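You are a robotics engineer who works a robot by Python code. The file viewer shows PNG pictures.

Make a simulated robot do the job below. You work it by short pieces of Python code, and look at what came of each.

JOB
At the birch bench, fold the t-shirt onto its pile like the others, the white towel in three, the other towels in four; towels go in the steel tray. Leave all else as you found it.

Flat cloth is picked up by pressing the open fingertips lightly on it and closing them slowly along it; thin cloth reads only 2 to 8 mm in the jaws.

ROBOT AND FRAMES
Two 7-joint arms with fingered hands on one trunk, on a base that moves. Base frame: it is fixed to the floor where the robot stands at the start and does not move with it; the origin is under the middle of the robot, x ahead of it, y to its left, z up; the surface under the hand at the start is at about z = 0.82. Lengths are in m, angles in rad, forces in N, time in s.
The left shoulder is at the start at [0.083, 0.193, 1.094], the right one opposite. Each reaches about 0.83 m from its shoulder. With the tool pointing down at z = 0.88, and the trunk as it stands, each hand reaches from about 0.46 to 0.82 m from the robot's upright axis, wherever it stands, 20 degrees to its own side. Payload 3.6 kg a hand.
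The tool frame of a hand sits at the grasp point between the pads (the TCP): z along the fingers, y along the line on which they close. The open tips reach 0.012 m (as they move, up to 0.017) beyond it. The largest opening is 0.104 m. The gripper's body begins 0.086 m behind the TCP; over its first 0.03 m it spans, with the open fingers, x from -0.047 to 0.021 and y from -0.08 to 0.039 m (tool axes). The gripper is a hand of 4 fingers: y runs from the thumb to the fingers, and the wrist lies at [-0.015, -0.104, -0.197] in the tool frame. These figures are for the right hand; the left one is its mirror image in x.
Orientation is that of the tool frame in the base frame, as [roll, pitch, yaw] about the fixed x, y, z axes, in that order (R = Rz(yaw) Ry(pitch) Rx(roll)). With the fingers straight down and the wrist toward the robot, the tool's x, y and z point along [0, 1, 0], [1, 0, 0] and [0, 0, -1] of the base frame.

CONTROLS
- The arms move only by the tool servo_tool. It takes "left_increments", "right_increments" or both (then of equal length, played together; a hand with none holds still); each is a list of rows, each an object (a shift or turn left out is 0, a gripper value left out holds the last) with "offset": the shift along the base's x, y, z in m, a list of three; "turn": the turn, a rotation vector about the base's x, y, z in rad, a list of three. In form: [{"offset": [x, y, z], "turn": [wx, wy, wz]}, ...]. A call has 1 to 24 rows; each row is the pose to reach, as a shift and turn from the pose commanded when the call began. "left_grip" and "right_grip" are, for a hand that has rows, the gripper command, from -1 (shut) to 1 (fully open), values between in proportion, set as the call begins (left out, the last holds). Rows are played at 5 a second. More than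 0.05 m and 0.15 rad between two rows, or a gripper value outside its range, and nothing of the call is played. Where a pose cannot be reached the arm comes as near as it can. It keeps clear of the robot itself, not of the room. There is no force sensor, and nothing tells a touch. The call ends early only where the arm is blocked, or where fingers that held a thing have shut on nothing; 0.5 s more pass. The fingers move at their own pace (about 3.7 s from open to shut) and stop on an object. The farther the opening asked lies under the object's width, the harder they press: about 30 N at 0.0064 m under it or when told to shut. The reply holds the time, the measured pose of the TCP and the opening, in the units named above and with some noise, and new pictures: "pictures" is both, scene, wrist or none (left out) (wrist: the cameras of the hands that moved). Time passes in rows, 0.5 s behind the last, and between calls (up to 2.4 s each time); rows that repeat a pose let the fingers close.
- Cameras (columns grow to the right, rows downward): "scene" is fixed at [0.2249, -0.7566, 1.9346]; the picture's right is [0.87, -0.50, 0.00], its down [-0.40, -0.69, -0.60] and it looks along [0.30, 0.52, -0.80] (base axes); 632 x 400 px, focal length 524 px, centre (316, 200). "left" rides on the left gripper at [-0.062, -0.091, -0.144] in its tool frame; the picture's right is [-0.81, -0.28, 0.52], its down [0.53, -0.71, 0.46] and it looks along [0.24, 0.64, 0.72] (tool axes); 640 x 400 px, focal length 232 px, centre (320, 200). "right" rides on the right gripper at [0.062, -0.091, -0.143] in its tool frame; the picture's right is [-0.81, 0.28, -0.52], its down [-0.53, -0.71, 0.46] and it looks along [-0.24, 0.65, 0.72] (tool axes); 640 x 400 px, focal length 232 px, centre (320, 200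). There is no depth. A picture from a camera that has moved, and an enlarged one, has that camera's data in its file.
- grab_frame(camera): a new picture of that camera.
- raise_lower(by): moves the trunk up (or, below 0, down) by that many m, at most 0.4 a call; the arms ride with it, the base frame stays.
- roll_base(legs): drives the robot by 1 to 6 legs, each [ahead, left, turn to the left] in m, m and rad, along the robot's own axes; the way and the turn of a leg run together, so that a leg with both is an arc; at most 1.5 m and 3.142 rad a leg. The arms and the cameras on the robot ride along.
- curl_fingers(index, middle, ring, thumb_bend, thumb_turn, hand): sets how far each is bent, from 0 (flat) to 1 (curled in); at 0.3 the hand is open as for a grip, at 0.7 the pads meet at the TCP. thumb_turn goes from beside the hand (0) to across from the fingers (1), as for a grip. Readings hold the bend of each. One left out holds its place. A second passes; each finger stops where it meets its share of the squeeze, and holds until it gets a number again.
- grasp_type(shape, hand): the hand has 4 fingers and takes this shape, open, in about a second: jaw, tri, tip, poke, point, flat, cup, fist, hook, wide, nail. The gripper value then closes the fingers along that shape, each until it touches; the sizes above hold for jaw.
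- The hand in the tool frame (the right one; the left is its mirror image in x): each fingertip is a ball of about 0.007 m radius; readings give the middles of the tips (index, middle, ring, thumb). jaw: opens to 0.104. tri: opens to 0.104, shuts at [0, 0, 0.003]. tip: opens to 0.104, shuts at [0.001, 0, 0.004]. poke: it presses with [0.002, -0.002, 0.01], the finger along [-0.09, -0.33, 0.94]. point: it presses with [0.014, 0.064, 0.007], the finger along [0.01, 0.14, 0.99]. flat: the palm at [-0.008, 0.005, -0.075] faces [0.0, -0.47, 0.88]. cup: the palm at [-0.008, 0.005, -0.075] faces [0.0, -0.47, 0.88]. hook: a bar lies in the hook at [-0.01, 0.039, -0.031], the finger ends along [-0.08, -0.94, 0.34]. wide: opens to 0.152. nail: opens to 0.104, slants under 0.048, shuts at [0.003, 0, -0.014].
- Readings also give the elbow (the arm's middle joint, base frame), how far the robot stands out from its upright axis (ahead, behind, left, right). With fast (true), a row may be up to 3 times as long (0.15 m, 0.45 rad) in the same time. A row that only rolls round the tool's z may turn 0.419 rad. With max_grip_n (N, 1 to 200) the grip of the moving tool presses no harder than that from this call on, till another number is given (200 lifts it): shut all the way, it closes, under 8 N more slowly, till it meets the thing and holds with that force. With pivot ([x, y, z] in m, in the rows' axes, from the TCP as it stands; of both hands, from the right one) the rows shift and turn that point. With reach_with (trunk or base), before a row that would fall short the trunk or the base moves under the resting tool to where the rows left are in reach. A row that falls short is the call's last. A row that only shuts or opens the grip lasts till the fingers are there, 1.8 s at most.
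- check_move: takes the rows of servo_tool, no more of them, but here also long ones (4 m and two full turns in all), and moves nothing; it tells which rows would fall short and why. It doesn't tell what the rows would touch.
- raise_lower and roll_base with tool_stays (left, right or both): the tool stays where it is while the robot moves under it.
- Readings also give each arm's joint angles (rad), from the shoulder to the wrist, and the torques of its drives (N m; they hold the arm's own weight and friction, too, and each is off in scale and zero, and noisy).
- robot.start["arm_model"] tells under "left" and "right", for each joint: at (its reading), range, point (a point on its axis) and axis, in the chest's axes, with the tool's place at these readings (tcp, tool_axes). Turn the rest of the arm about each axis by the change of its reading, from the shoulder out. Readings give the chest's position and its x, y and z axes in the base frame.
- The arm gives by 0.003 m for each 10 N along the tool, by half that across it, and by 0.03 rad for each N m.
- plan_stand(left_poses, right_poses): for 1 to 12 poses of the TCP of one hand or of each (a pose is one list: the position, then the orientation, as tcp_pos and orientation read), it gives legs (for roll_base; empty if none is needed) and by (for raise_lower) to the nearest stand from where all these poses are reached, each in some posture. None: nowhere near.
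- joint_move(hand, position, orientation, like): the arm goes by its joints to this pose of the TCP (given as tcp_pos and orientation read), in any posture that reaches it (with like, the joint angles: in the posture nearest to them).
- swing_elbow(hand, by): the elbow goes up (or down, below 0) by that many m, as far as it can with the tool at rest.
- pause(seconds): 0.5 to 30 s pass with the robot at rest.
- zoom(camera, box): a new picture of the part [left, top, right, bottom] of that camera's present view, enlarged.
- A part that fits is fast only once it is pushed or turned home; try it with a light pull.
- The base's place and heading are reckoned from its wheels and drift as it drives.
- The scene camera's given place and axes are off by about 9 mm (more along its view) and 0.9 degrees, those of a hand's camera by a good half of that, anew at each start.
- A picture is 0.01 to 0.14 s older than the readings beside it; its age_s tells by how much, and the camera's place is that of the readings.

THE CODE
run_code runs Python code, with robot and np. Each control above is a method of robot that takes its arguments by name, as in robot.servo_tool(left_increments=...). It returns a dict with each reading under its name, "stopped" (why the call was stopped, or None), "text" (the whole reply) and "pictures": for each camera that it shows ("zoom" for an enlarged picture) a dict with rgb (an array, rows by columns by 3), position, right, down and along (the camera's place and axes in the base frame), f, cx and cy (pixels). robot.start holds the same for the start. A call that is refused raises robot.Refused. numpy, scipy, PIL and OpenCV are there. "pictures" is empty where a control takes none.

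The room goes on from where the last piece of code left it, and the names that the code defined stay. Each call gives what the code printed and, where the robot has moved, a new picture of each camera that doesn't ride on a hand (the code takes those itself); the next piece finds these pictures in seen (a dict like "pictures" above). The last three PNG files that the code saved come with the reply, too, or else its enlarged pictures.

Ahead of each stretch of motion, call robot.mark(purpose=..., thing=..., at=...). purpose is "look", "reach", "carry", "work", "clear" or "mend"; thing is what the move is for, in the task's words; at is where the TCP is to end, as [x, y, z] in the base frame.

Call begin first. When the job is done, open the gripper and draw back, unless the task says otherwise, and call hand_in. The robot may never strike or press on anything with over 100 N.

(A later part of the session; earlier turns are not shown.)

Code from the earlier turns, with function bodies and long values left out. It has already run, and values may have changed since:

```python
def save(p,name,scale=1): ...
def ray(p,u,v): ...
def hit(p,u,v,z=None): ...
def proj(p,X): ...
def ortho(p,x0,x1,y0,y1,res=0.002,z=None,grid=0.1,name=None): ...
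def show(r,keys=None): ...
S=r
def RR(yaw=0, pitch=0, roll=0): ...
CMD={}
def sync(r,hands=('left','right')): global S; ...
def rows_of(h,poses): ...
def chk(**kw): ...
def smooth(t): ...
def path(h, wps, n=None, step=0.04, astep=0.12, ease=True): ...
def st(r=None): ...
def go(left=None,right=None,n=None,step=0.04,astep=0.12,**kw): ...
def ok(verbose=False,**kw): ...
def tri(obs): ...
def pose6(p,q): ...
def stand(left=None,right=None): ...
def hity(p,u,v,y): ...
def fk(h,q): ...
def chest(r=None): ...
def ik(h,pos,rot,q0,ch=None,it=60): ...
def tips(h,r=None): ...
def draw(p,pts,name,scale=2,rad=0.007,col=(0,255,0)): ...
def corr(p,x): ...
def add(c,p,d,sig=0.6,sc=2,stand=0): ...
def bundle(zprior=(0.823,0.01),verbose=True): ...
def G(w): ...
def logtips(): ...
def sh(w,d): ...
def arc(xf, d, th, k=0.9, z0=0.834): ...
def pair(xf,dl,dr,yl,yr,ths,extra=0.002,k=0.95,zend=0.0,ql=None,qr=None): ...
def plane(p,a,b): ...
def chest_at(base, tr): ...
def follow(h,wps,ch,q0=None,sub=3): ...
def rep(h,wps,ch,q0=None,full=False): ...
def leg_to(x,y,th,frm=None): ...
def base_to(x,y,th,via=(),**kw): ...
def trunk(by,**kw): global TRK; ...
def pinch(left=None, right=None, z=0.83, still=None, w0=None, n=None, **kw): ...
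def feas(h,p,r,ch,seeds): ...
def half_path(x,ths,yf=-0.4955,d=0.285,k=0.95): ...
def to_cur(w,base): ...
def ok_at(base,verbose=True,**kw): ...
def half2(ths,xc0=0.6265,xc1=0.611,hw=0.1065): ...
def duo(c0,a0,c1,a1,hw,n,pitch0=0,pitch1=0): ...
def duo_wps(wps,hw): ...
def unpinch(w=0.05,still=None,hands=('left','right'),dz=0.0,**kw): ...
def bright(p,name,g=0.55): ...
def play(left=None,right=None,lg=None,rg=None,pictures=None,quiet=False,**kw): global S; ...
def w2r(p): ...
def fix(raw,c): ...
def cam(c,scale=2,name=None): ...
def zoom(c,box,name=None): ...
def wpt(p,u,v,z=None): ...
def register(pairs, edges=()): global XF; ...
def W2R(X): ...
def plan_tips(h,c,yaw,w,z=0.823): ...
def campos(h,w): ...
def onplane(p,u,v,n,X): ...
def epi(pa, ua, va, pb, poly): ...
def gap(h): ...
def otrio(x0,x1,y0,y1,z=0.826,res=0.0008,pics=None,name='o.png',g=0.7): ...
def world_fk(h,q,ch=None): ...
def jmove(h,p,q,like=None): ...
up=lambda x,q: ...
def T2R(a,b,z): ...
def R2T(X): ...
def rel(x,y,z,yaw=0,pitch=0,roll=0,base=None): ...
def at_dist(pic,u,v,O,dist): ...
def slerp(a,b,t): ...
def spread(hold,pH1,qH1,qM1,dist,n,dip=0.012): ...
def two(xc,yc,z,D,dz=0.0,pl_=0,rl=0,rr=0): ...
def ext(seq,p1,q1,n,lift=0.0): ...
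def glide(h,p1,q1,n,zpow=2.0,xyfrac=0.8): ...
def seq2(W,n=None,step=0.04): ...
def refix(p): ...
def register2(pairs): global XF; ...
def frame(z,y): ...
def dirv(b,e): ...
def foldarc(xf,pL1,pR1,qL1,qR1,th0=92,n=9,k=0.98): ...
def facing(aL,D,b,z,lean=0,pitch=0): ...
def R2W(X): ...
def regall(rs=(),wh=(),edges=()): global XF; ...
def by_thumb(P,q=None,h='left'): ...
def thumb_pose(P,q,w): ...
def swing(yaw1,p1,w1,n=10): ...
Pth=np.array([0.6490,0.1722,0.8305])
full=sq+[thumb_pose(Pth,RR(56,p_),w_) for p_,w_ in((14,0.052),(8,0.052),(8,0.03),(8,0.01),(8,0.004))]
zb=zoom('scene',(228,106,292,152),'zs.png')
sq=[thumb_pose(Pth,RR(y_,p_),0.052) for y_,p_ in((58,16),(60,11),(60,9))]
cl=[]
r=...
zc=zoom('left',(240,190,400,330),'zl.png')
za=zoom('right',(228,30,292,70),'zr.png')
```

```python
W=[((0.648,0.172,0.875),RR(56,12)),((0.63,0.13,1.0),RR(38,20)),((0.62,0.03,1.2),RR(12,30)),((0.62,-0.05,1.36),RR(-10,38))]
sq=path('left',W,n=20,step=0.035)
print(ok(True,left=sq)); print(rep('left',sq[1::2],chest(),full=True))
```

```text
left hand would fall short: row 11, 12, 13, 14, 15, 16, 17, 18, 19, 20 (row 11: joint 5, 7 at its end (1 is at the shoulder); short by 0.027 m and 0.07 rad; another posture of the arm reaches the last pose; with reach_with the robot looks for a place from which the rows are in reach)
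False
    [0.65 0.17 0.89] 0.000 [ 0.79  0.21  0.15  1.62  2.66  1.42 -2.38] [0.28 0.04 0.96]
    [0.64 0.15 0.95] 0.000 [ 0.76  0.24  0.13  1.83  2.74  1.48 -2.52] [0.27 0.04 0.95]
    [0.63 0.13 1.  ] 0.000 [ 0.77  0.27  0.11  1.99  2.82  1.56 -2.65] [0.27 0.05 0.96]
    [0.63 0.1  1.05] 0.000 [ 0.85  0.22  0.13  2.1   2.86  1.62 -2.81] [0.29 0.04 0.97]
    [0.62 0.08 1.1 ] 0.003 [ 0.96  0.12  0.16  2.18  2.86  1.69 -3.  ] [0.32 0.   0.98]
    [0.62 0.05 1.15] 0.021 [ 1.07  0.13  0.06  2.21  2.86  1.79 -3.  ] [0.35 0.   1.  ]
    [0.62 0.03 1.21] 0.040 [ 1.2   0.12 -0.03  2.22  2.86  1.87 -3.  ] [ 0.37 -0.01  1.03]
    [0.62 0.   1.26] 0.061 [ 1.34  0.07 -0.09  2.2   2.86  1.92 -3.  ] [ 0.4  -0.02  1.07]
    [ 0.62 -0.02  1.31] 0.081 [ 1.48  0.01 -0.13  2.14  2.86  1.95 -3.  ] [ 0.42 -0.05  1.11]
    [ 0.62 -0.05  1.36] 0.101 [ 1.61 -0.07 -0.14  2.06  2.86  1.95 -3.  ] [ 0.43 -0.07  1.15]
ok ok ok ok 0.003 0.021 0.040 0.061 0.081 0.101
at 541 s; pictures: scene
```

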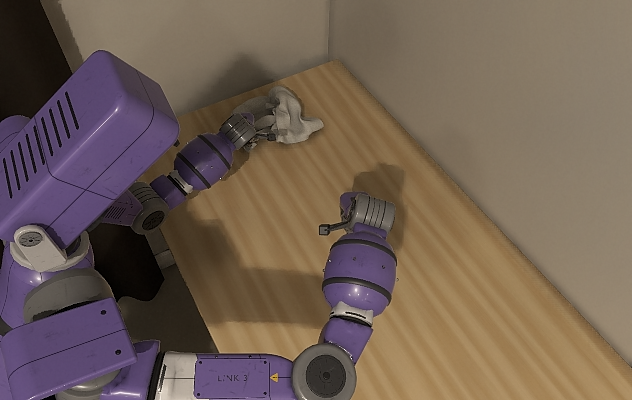

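```python
res=[]
for pm in (48,56,64):
  for zm in (0.93,0.98):
    for yend,pend in((-30,45),(-60,40)):
        W=[((0.652,0.175,0.875),RR(50,20)),((0.67,0.15,zm),RR(5,pm)),((0.66,0.08,zm+0.12),RR(-35,pm)),((0.63,-0.05,1.36),RR(yend,pend))]
        sq=path('left',W,n=24,step=0.035)
        o=follow('left',sq,chest(),None)
        print(pm,zm,yend,ok(False,left=sq),'maxerr %.3f'%max(e for e,_,_ in o),np.round(o[-1][1],2),np.round(o[-1][2],2),'maxdq',np.round(np.abs(np.diff([q for _,q,_ in o],axis=0)).max(),2))
```

```text
48 0.93 -30 True maxerr 0.000 [ 2.16  1.19 -1.13  1.92  1.31 -0.8   0.5 ] [0.29 0.25 1.27] maxdq 0.61
48 0.93 -60 True maxerr 0.000 [ 2.    1.   -0.86  1.43  2.09 -1.09 -0.46] [0.34 0.21 1.25] maxdq 0.21
48 0.98 -30 False maxerr 0.003 [ 1.91  1.12 -0.8   1.92  1.26 -0.92  0.44] [0.31 0.24 1.24] maxdq 0.59
48 0.98 -60 True maxerr 0.003 [ 1.94  0.96 -0.74  1.43  2.02 -1.14 -0.43] [0.34 0.21 1.24] maxdq 0.59
56 0.93 -30 True maxerr 0.085 [ 2.97  1.17 -2.11  1.92  1.42 -0.48  0.6 ] [0.24 0.25 1.34] maxdq 1.2
56 0.93 -60 True maxerr 0.000 [ 2.    1.   -0.86  1.43  2.09 -1.09 -0.46] [0.34 0.21 1.25] maxdq 0.25
56 0.98 -30 True maxerr 0.000 [ 2.24  1.2  -1.22  1.92  1.32 -0.76  0.51] [0.28 0.25 1.27] maxdq 0.76
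56 0.98 -60 True maxerr 0.000 [ 1.99  1.   -0.85  1.43  2.08 -1.1  -0.45] [0.34 0.21 1.25] maxdq 0.26
64 0.93 -30 True maxerr 0.107 [ 2.97  0.9  -2.57  1.79  2.86  0.16 -0.73] [0.28 0.2  1.39] maxdq 1.67
64 0.93 -60 True maxerr 0.000 [ 1.95  0.97 -0.77  1.43  2.03 -1.13 -0.43] [0.34 0.21 1.24] maxdq 0.26
64 0.98 -30 True maxerr 0.068 [ 2.97  1.17 -2.11  1.92  1.42 -0.48  0.6 ] [0.24 0.25 1.34] maxdq 1.71
64 0.98 -60 True maxerr 0.000 [ 2.01  1.   -0.87  1.43  2.1  -1.09 -0.46] [0.34 0.21 1.25] maxdq 0.3
at 541 s; pictures: scene
```

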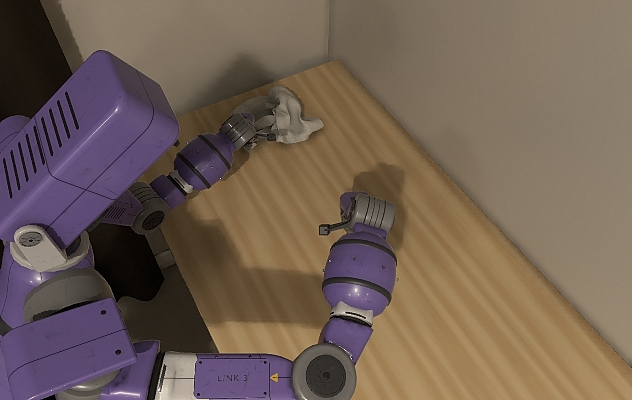

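```python
W=[((0.652,0.175,0.875),RR(50,20)),((0.67,0.15,0.93),RR(5,54)),((0.66,0.08,1.05),RR(-35,54)),((0.63,-0.06,1.36),RR(-65,40))]
sq=path('left',W,n=24,step=0.035)
print(ok(True,left=sq)); print(rep('left',sq,chest(),full=True))
robot.mark(purpose='carry',thing='white towel',at=[0.63,-0.06,1.36])
r=play(left=sq)
print(gap('left'),r['left_joint angles'])
ps=cam('scene',2,'s.png'); pl=cam('left',2,'l.png'); pr=cam('right',2,'r.png')
```

```text
True
    [0.65 0.18 0.86] 0.000 [ 0.77  0.21  0.14  1.49  2.62  1.3  -2.28] [0.27 0.04 0.95]
    [0.65 0.18 0.87] 0.000 [ 0.71  0.24  0.12  1.6   2.62  1.24 -2.31] [0.26 0.05 0.95]
    [0.65 0.17 0.88] 0.000 [ 0.64  0.27  0.11  1.67  2.66  1.13 -2.32] [0.24 0.06 0.94]
    [0.66 0.17 0.89] 0.000 [ 0.57  0.3   0.11  1.72  2.7   1.01 -2.32] [0.22 0.07 0.94]
    [0.66 0.17 0.9 ] 0.000 [ 0.51  0.35  0.11  1.75  2.74  0.88 -2.32] [0.2  0.08 0.94]
    [0.66 0.16 0.9 ] 0.000 [ 0.45  0.39  0.11  1.76  2.77  0.73 -2.31] [0.19 0.1  0.94]
    [0.66 0.16 0.91] 0.000 [ 0.41  0.44  0.11  1.75  2.78  0.58 -2.3 ] [0.17 0.11 0.95]
    [0.67 0.16 0.92] 0.000 [ 0.37  0.47  0.12  1.73  2.79  0.41 -2.28] [0.16 0.12 0.95]
    [0.67 0.15 0.93] 0.000 [ 0.35  0.51  0.13  1.69  2.79  0.23 -2.27] [0.16 0.13 0.95]
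    [0.67 0.14 0.94] 0.000 [ 0.34  0.6   0.1   1.68  2.84  0.12 -2.24] [0.16 0.16 0.97]
    [0.67 0.13 0.96] 0.000 [ 0.32  0.76  0.03  1.71  2.86  0.07 -2.1 ] [0.16 0.19 1.  ]
    [0.67 0.12 0.98] 0.000 [ 0.33  0.9  -0.02  1.71  2.86 -0.02 -1.96] [0.17 0.22 1.03]
    [0.66 0.11 1.01] 0.000 [ 0.37  1.01 -0.07  1.7   2.86 -0.13 -1.86] [0.18 0.24 1.06]
    [0.66 0.09 1.03] 0.000 [ 0.44  1.1  -0.14  1.67  2.86 -0.26 -1.77] [0.19 0.25 1.08]
    [0.66 0.08 1.05] 0.000 [ 0.55  1.17 -0.23  1.63  2.86 -0.39 -1.69] [0.2  0.26 1.1 ]
    [0.66 0.06 1.09] 0.000 [ 0.68  1.26 -0.34  1.68  2.84 -0.38 -1.58] [0.21 0.27 1.14]
    [0.65 0.05 1.12] 0.000 [ 0.88  1.33 -0.5   1.7   2.76 -0.4  -1.41] [0.22 0.27 1.16]
    [0.65 0.03 1.15] 0.000 [ 1.11  1.35 -0.64  1.71  2.61 -0.45 -1.2 ] [0.23 0.27 1.18]
    [0.65 0.02 1.19] 0.000 [ 1.31  1.33 -0.73  1.71  2.45 -0.54 -0.99] [0.24 0.27 1.19]
    [0.64 0.   1.22] 0.000 [ 1.48  1.28 -0.78  1.68  2.33 -0.66 -0.83] [0.26 0.26 1.19]
    [ 0.64 -0.01  1.26] 0.000 [ 1.62  1.22 -0.8   1.63  2.25 -0.78 -0.71] [0.28 0.25 1.2 ]
    [ 0.64 -0.03  1.29] 0.000 [ 1.76  1.13 -0.82  1.56  2.2  -0.91 -0.63] [0.3  0.24 1.21]
    [ 0.63 -0.04  1.33] 0.000 [ 1.89  1.04 -0.84  1.47  2.17 -1.03 -0.57] [0.33 0.22 1.23]
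    [ 0.63 -0.06  1.36] 0.000 [ 2.01  0.95 -0.86  1.35  2.15 -1.15 -0.54] [0.35 0.2  1.25]
ok ok ok ok ok ok ok ok ok ok ok ok ok ok ok ok ok ok ok ok ok ok ok ok
left [0.63, -0.0603, 1.3601] err mm [ 0.  -0.3  0.1] ang 0.004 w 0.0085 elbow [0.361, 0.189, 1.237]
right [0.6248, -0.3066, 0.9997] err mm [ 0.   0.1 -0.1] ang 0.002 w 0.036 elbow [0.35, -0.573, 1.165]
t 546.7 base [0.058, -0.204, -0.093] chest [0.0923, -0.2104, 1.2336]
[0.018  0.0237 0.0176 0.0144] [1.911, 0.881, -0.658, 1.356, 2.016, -1.236, -0.489]
at 548 s; pictures: scene, s.png, l.png, r.png
```

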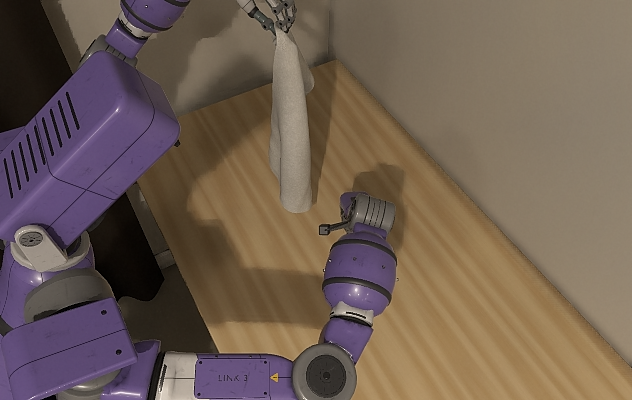

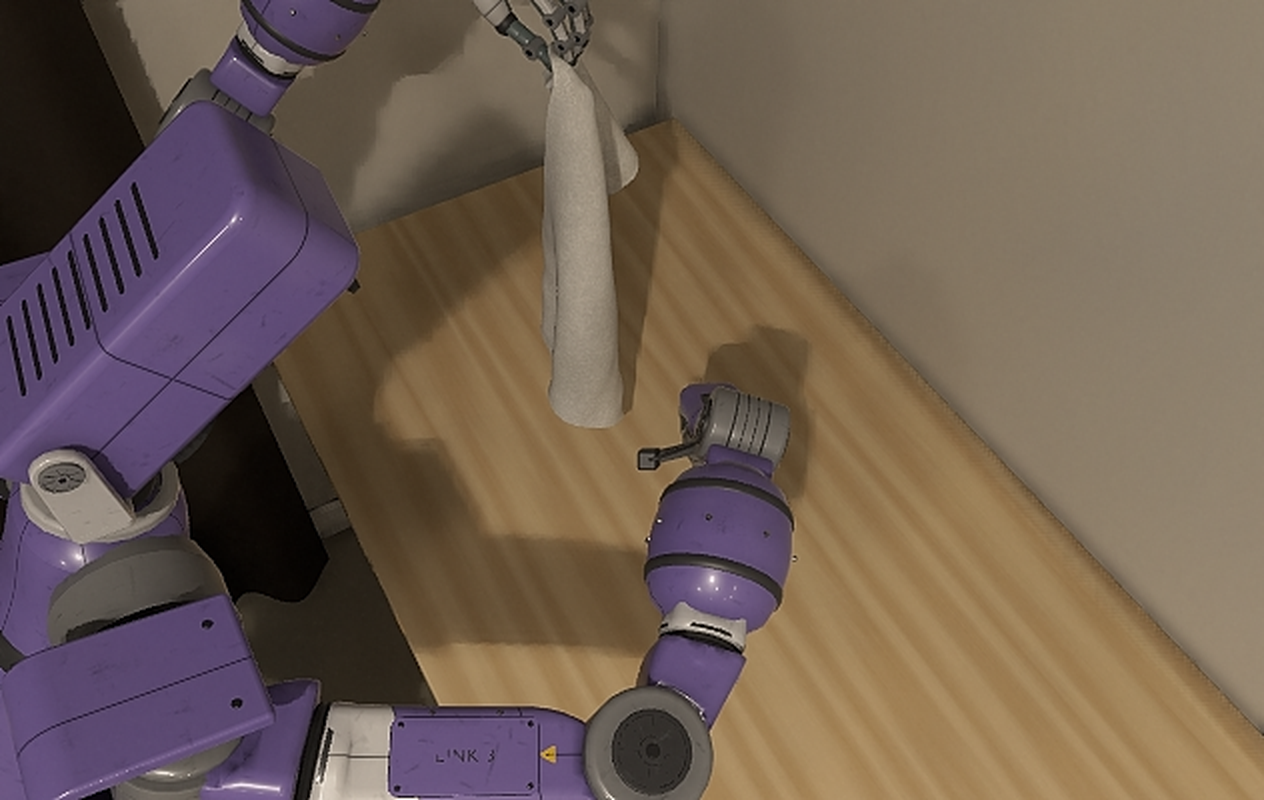

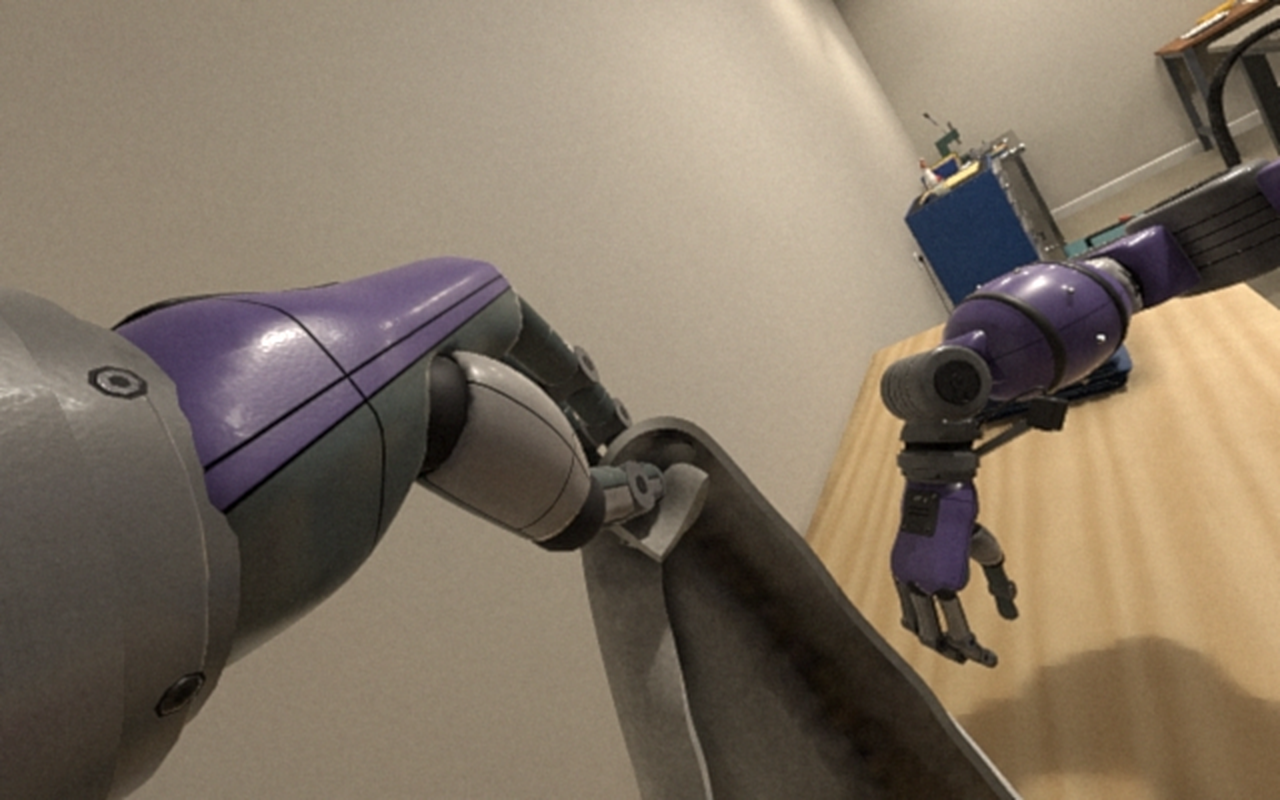

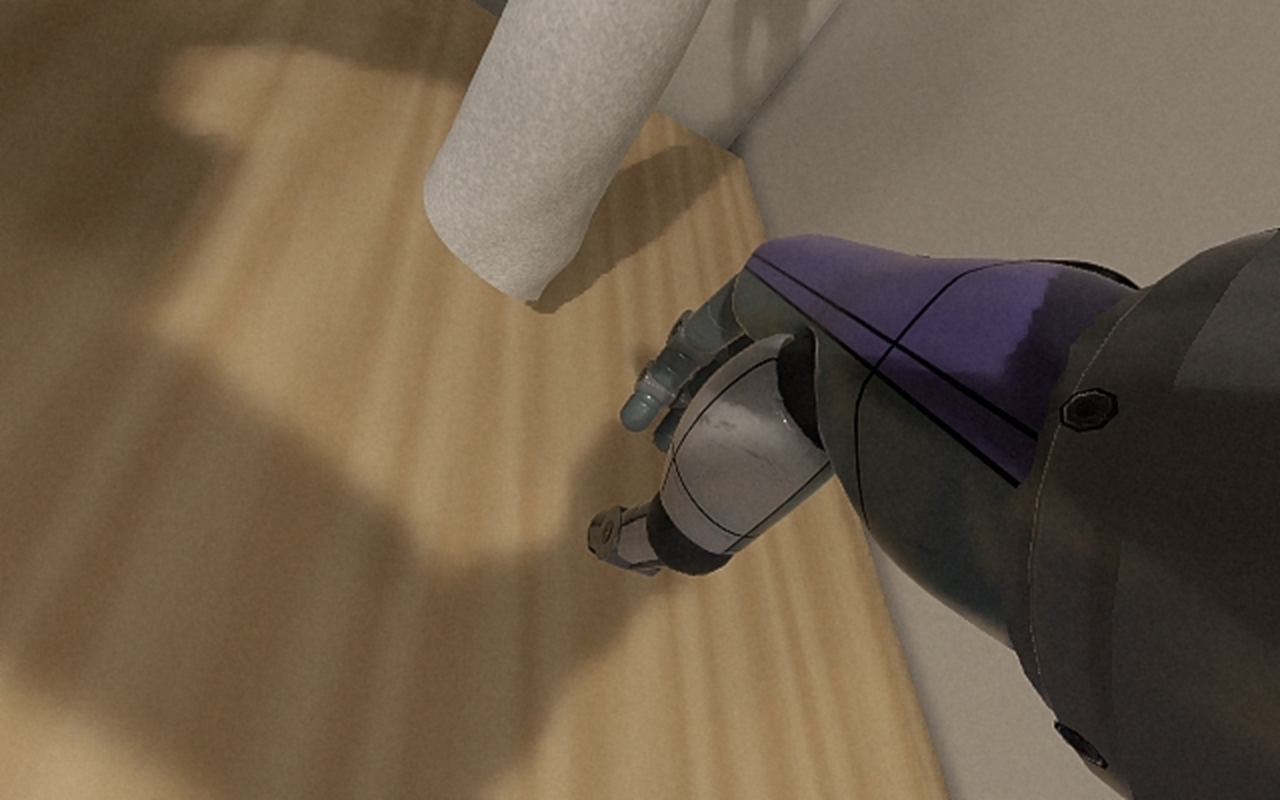

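```python
z1=zoom('scene',(230,10,370,100),'z1.png'); z2=zoom('scene',(200,90,400,220),'z2.png'); z3=zoom('left',(250,180,600,400),'z3.png')
bright(z1,'z1.png',0.7);bright(z2,'z2.png',0.7);bright(z3,'z3.png',0.55)
print(tri([(ps,603/2,427/2),(pr,535/2,303/2)]))
```

```text
(array([ 0.62  , -0.1558,  0.9067]), [array([ 5. , -2.6]), array([-10.7,  -2. ])])
at 552 s; pictures: z1.png, z2.png, z3.png
```

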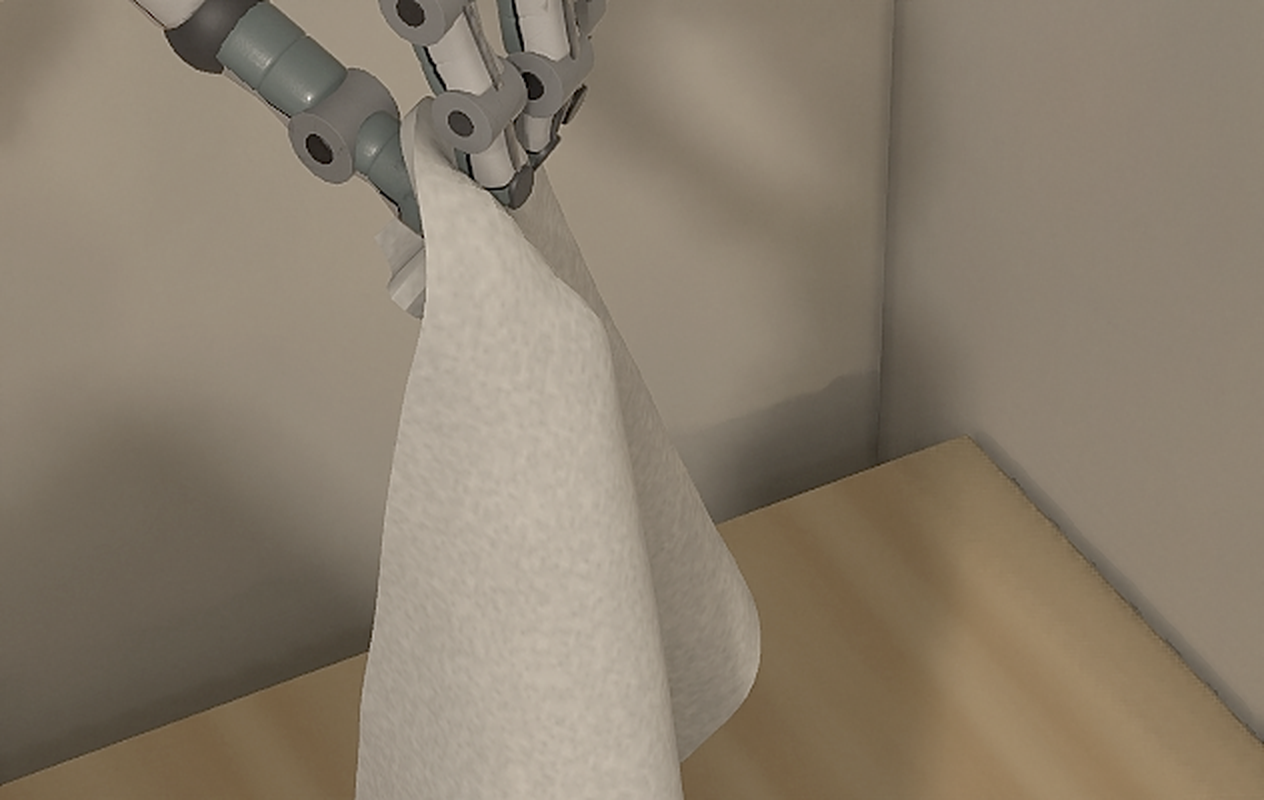

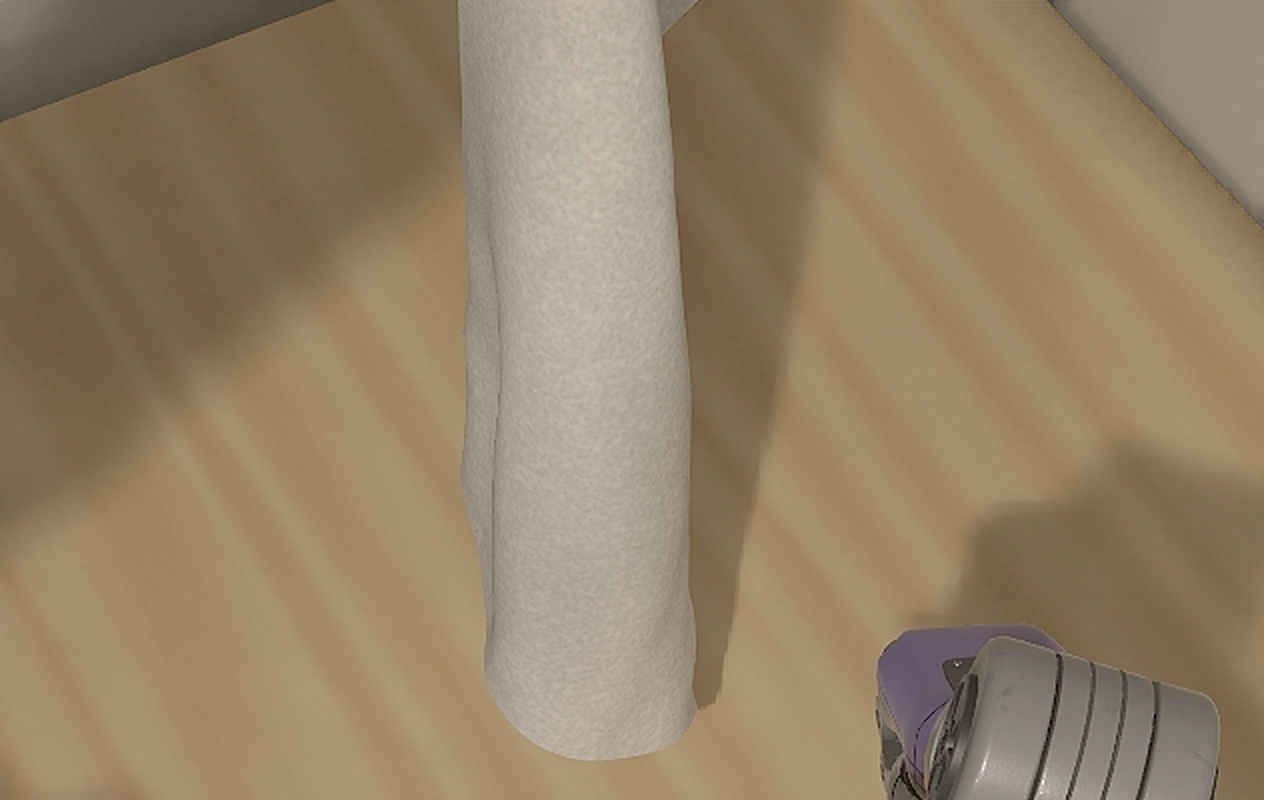

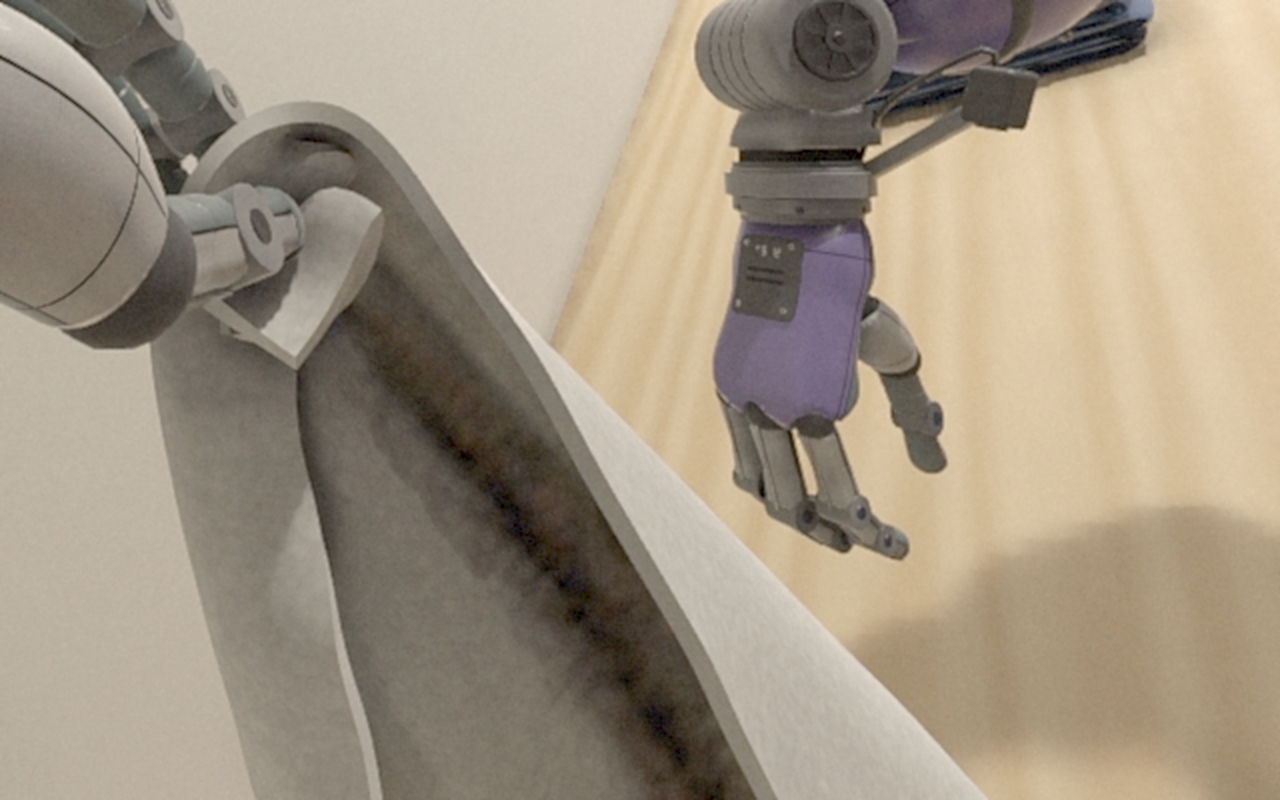

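```python
def shake(b,e,tilt=0):
    z=dirv(b,e); y=dirv(b-90,tilt); return frame(z,y)
for yaw,pit in((0,45),(0,55),(10,55),(10,65),(20,60)):
    sL=path('left',[((0.66,-0.05,1.375),RR(yaw,pit))],n=12)
    o=follow('left',sL,chest(),None)
    print(yaw,pit,ok(False,left=sL),'maxerr %.3f'%max(e for e,_,_ in o),np.round(o[-1][1],2),np.round(o[-1][2],2))
for b,e in((70,-20),(85,-20),(100,-20)):
    sR=path('right',[((0.57,-0.22,1.07),shake(b,e))],n=12)
    o=follow('right',sR,chest(),None)
    print(b,e,ok(False,right=sR),'maxerr %.3f'%max(e for e,_,_ in o),np.round(o[-1][1],2),np.round(o[-1][2],2))
print(S['right_joint angles'],S['trunk travel left (down, up)'])
```

```text
0 45 True maxerr 0.000 [ 2.09  0.87 -0.97  1.95  0.65 -1.44  0.94] [0.36 0.18 1.27]
0 55 True maxerr 0.000 [ 1.93  0.9  -0.89  2.07  0.42 -1.37  0.99] [0.36 0.19 1.24]
10 55 True maxerr 0.000 [ 2.    0.8  -0.98  2.05  0.29 -1.59  1.05] [0.38 0.17 1.25]
10 65 True maxerr 0.000 [ 1.82  0.8  -0.9   2.13  0.03 -1.51  1.04] [0.38 0.17 1.21]
20 60 True maxerr 0.000 [ 1.99  0.7  -1.05  2.03  0.04 -1.75  1.07] [0.4  0.14 1.25]
70 -20 True maxerr 0.000 [ 0.95  0.57 -0.75  2.17  0.34 -0.87  1.87] [ 0.24 -0.57  1.01]
85 -20 True maxerr 0.000 [ 1.17  0.73 -0.93  2.01  0.84 -0.56  1.58] [ 0.26 -0.61  1.06]
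100 -20 True maxerr 0.000 [ 1.38  0.76 -1.12  1.79  1.73 -0.46  0.78] [ 0.29 -0.62  1.1 ]
[1.714, 0.571, -1.267, 1.436, 1.539, -1.086, -0.335] [-0.455, 0.081]
at 556 s; pictures: scene
```

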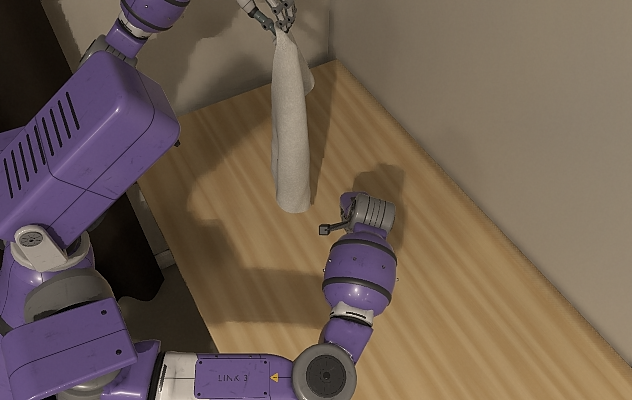

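```python
sL=path('left',[((0.66,-0.05,1.375),RR(10,48))],n=13)
sR=path('right',[((0.55,-0.235,1.08),shake(72,-20))],n=13)
print(ok(True,left=sL,right=sR))
robot.mark(purpose='reach',thing='white towel',at=[0.55,-0.235,1.08])
r=play(left=sL,right=sR)
print(gap('left'))
ps=cam('scene',2,'s.png'); pl=cam('left',2,'l.png'); pr=cam('right',2,'r.png')
```

```text
True
left [0.6602, -0.0497, 1.3758] err mm [0.2 0.3 0.8] ang 0.006 w 0.0067 elbow [0.377, 0.163, 1.274]
right [0.5496, -0.2352, 1.0803] err mm [-0.4 -0.2  0.3] ang 0.005 w 0.036 elbow [0.231, -0.598, 1.023]
t 559.2 base [0.0581, -0.204, -0.093] chest [0.092, -0.2104, 1.2345]
[0.0182 0.0216 0.0178 0.0163]
at 561 s; pictures: scene, s.png, l.png, r.png
```

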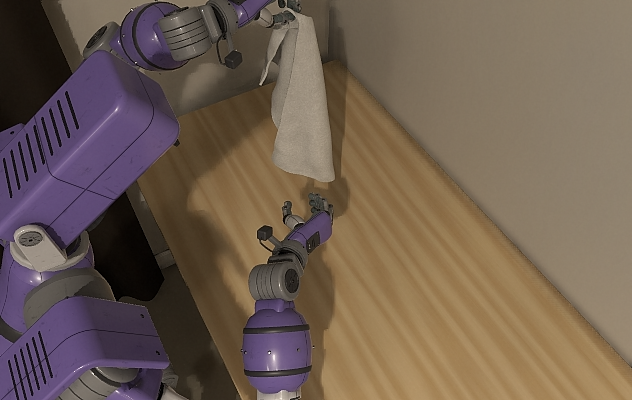

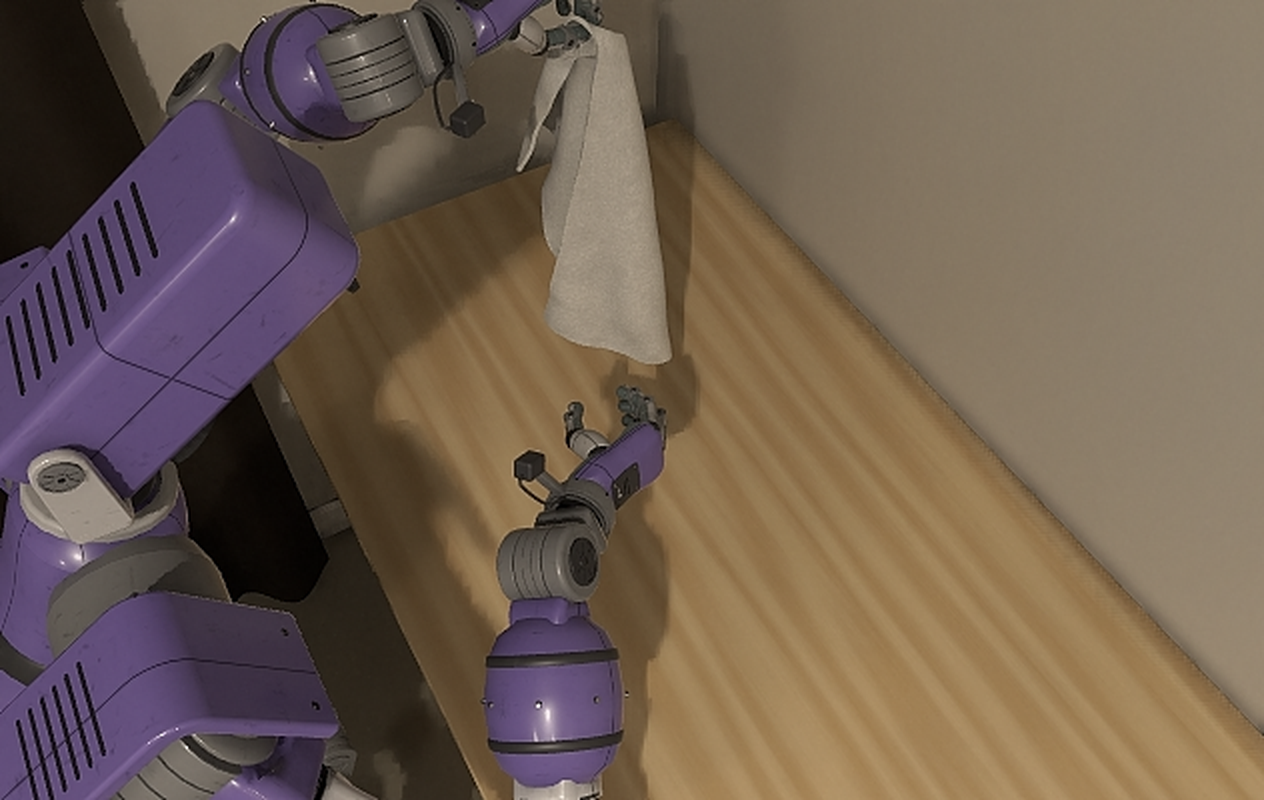

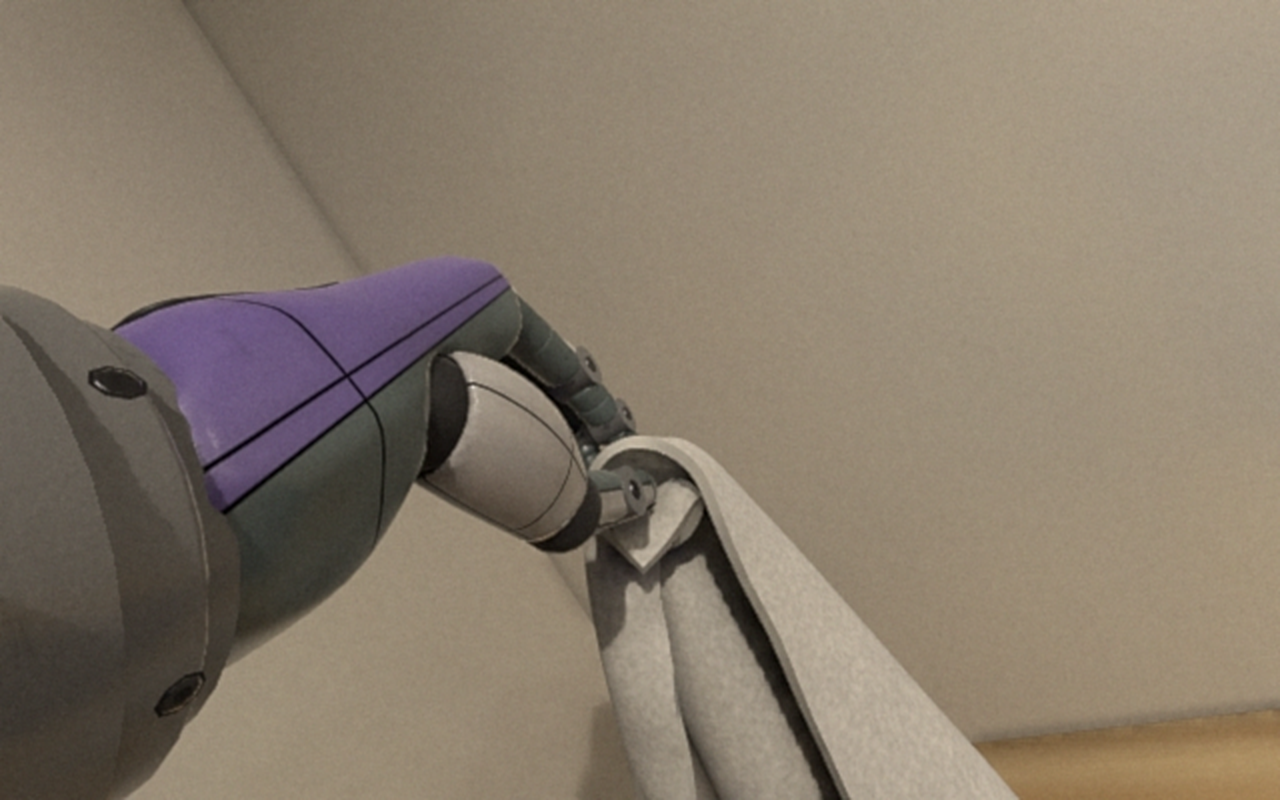

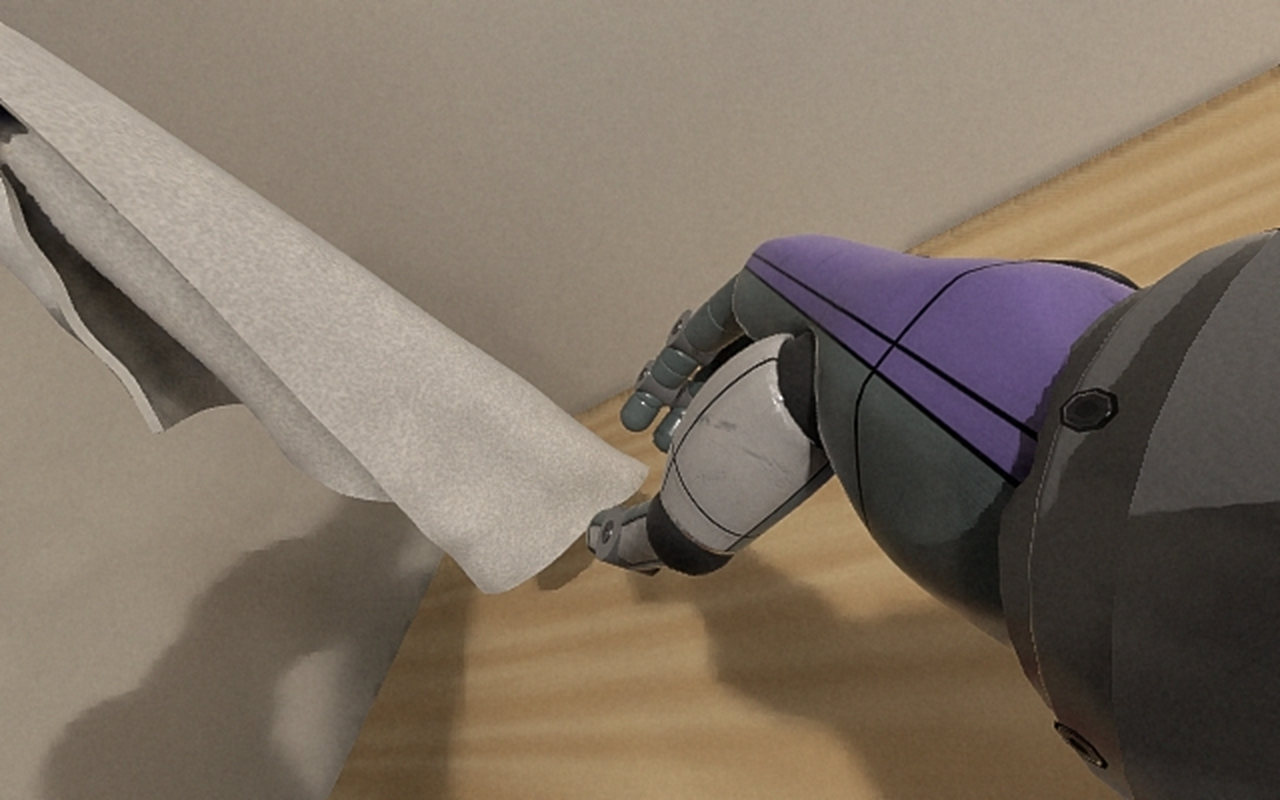

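```python
za=zoom('right',(0,90,208,250),'za.png'); zb=zoom('scene',(220,20,330,110),'zb.png')
bright(za,'za.png',0.7);bright(zb,'zb.png',0.7)
print(tri([(ps,518/2,172/2),(pr,157/2,432/2)]))
```

```text
(array([ 0.6044, -0.0037,  1.1985]), [array([-0.,  0.]), array([ 0., -0.])])
at 563 s; pictures: za.png, zb.png
```

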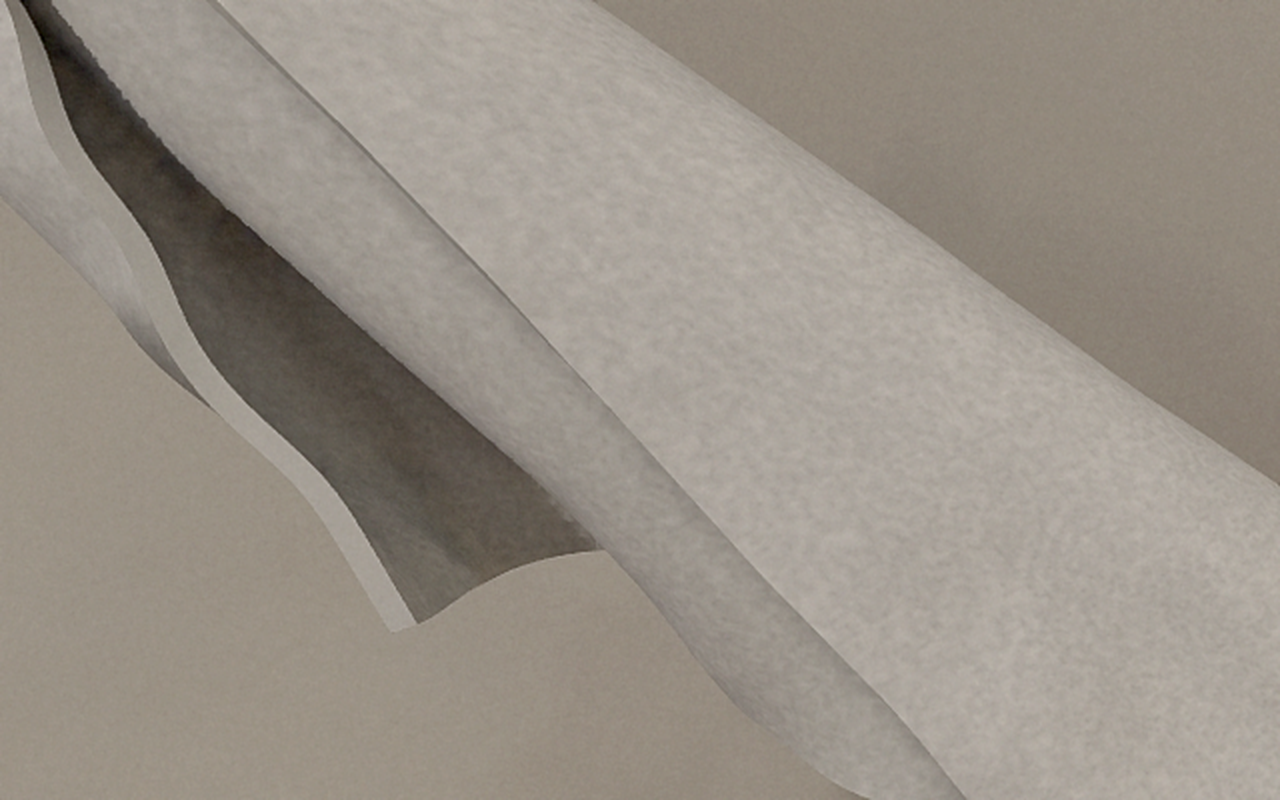

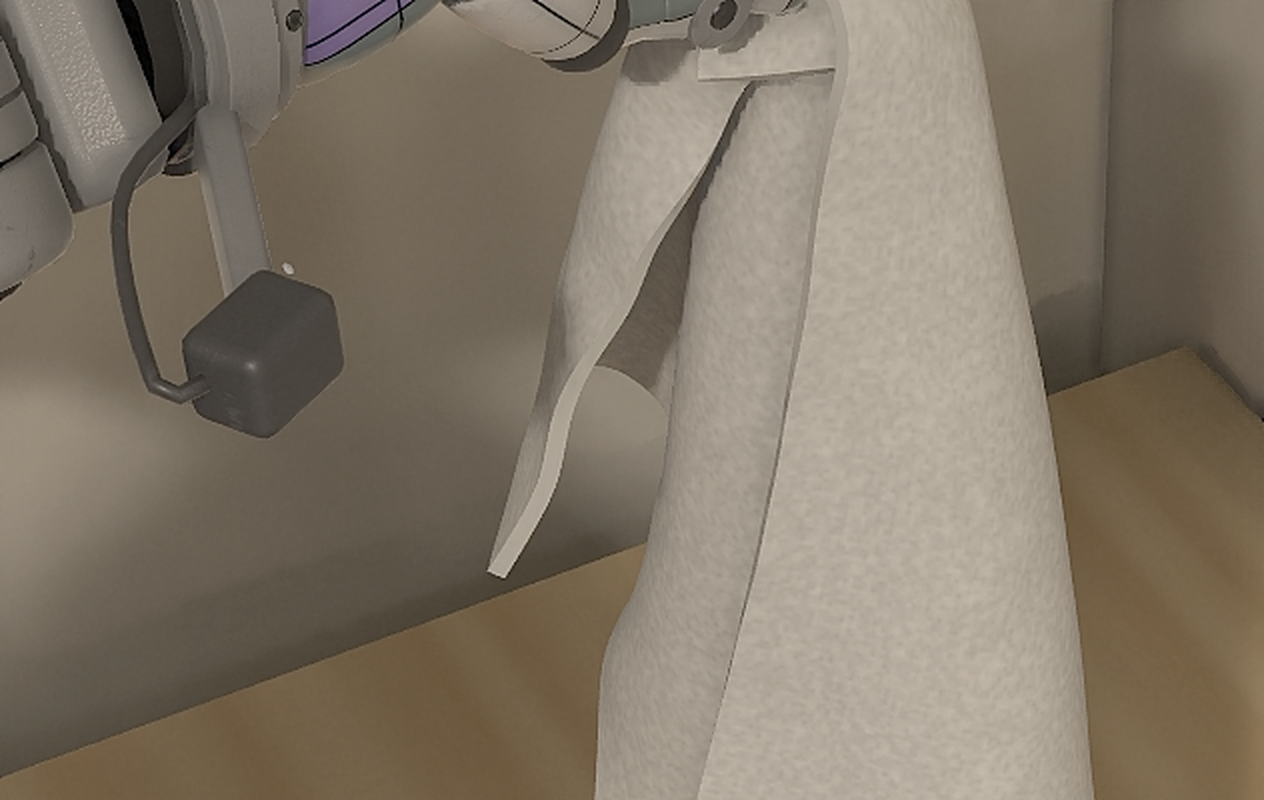

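```python
print('E3',tri([(za,404/2,628/2),(zb,497/2,574/2)]))
pb=[(497,574),(530,520),(550,470),(560,420),(585,370),(620,320),(650,255),(700,180),(750,85)]
for u,v in [(370,570),(322,497),(270,445),(205,385),(160,300),(125,225),(60,140),(20,20)]:
    print('delta',(u,v),epi(za,u,v,zb,pb))
pb2=[(492,565),(520,460),(550,400),(575,372),(600,366),(635,380),(665,412)]
for u,v in [(440,612),(470,592),(500,575),(550,557),(605,550)]:
    print('bottom',(u,v),epi(za,u,v,zb,pb2))
# middle lobe silhouette (left side) and gamma edge
pg=[(840,30),(828,130),(805,300),(775,480),(740,640),(700,790)]
for u,v in [(220,5),(350,140),(490,280),(640,440),(800,610),(960,795)]:
    print('gamma',(u,v),epi(za,u,v,zb,pg))
pm=[(745,110),(695,230),(675,380),(650,530),(605,660),(597,790)]
for u,v in [(130,105),(290,275),(470,425),(605,550),(740,705)]:
    print('mid',(u,v),epi(za,u,v,zb,pm))
print(za['position'],zb['position'])
```

```text
E3 (array([6.0850e-01, 2.0000e-04, 1.1977e+00]), [array([ 0.6, -0.5]), array([-0.6,  0. ])])
delta (370, 570) (array([ 0.6121, -0.0052,  1.2096]), 0.4)
delta (322, 497) (array([ 0.618, -0.009,  1.225]), 0.2)
delta (270, 445) (array([ 0.6187, -0.0138,  1.2367]), 0.1)
delta (205, 385) (array([ 0.6199, -0.0174,  1.2502]), 0.4)
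delta (160, 300) (array([ 0.6281, -0.0202,  1.2656]), 0.1)
delta (125, 225) (array([ 0.6346, -0.0243,  1.2781]), 0.5)
delta (60, 140) (array([ 0.6383, -0.0293,  1.293 ]), 0.3)
delta (20, 20) (array([ 0.6527, -0.0322,  1.3127]), 0.6)
bottom (440, 612) (array([0.6329, 0.0299, 1.1974]), 0.6)
bottom (470, 592) (array([0.6512, 0.0463, 1.1975]), 0.2)
bottom (500, 575) (array([0.665 , 0.0548, 1.1967]), 0.4)
bottom (550, 557) (array([0.6766, 0.0534, 1.1923]), 0.1)
bottom (605, 550) (array([0.6831, 0.0466, 1.1847]), 0.2)
gamma (220, 5) (array([ 0.684 , -0.0331,  1.3066]), 0.1)
gamma (350, 140) (array([ 0.6232, -0.093 ,  1.2547]), 0.3)
gamma (490, 280) (array([ 0.6292, -0.0785,  1.2298]), 0.3)
gamma (640, 440) (array([ 0.6273, -0.0688,  1.1941]), 0.2)
gamma (800, 610) (array([ 0.6352, -0.0429,  1.1469]), 3.5)
gamma (960, 795) (array([0.6744, 0.0391, 1.0644]), 34.5)
mid (130, 105) (array([ 0.658 , -0.0237,  1.2975]), 0.6)
mid (290, 275) (array([ 0.6331, -0.0415,  1.2545]), 0.4)
mid (470, 425) (array([ 0.6518, -0.0088,  1.2212]), 0.2)
mid (605, 550) (array([0.6534, 0.0046, 1.1841]), 0.3)
mid (740, 705) (array([0.6442, 0.0151, 1.1354]), 0.0)
[ 0.42867987 -0.313557    1.17957532] [ 0.19741004 -0.77687507  1.93964531]
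at 563 s; pictures: none, as the robot has not moved
```

```python
E3=np.array([0.6085,0.0,1.198]); ud=np.array([0.25,-0.3,0.92]); vd=np.array([0.63,0.77,0.0])
Gp=E3+0.019*ud+0.018*vd; print(Gp)
def segd(a,b,c,d):
    t=np.linspace(0,1,25)[:,None]; A=a+(b-a)*t; B=c+(d-c)*t
    return np.linalg.norm(A[:,None]-B[None],axis=2).min()
def body(h,p,q,el):
    m=1 if h=='right' else -1
    wr=p+q.apply([-0.015*m,-0.104,-0.197]); cm=p+q.apply([0.062*m,-0.091,-0.143]); palm=p+q.apply([-0.012*m,-0.02,-0.10])
    return {'fore':(np.array(el),wr,0.06),'hand':(wr,palm,0.045),'fing':(palm,p,0.035),'cam':(cm,cm,0.025)}
def clear(pL,qL,eL,pR,qR,eR):
    A=body('left',pL,qL,eL);B=body('right',pR,qR,eR)
    o=[(round(segd(a[0],a[1],b[0],b[1])-a[2]-b[2],3),ka,kb) for ka,a in A.items() for kb,b in B.items()]
    return sorted(o)[:2]
for b,e,tl in((50,0,-10),(42,0,0),(42,10,0),(35,10,0),(42,10,-10)):
    q=shake(b,e,tl); zv=q.apply([0,0,1])
    W=[(Gp-0.14*zv+[0,0,-0.02],q),(Gp-0.05*zv,q),(Gp,q)]
    sR=path('right',W,n=14); o=follow('right',sR,chest(),None)
    print(b,e,tl,ok(True,right=sR),'maxerr %.3f'%max(e_ for e_,_,_ in o),np.round(o[-1][1],2),np.round(o[-1][2],2),clear(*CMD['left'],S['left_elbow'],Gp,q,o[-1][2]))
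```

```text
[0.62459 0.00816 1.21548]
50 0 -10 True maxerr 0.000 [ 1.18 -0.4  -0.88  1.59 -0.51 -1.2   2.4 ] [ 0.31 -0.28  1.04] [(np.float64(0.028), 'fore', 'cam'), (np.float64(0.057), 'fore', 'fore')]
42 0 0 True maxerr 0.000 [ 1.23 -0.4  -1.    1.51 -0.71 -1.27  2.49] [ 0.32 -0.28  1.05] [(np.float64(0.022), 'fore', 'cam'), (np.float64(0.057), 'fore', 'fore')]
42 10 0 True maxerr 0.000 [ 1.15 -0.4  -1.01  1.46 -0.92 -1.12  2.69] [ 0.31 -0.28  1.04] [(np.float64(0.043), 'fore', 'cam'), (np.float64(0.083), 'fore', 'fore')]
35 10 0 True maxerr 0.000 [ 1.32 -0.4  -1.17  1.36 -0.86 -1.37  2.85] [ 0.33 -0.28  1.07] [(np.float64(0.033), 'fore', 'cam'), (np.float64(0.069), 'fore', 'fore')]
42 10 -10 True maxerr 0.000 [ 1.19 -0.4  -1.01  1.49 -0.77 -1.21  2.76] [ 0.31 -0.28  1.04] [(np.float64(0.038), 'fore', 'cam'), (np.float64(0.069), 'fore', 'fore')]
at 563 s; pictures: scene
```

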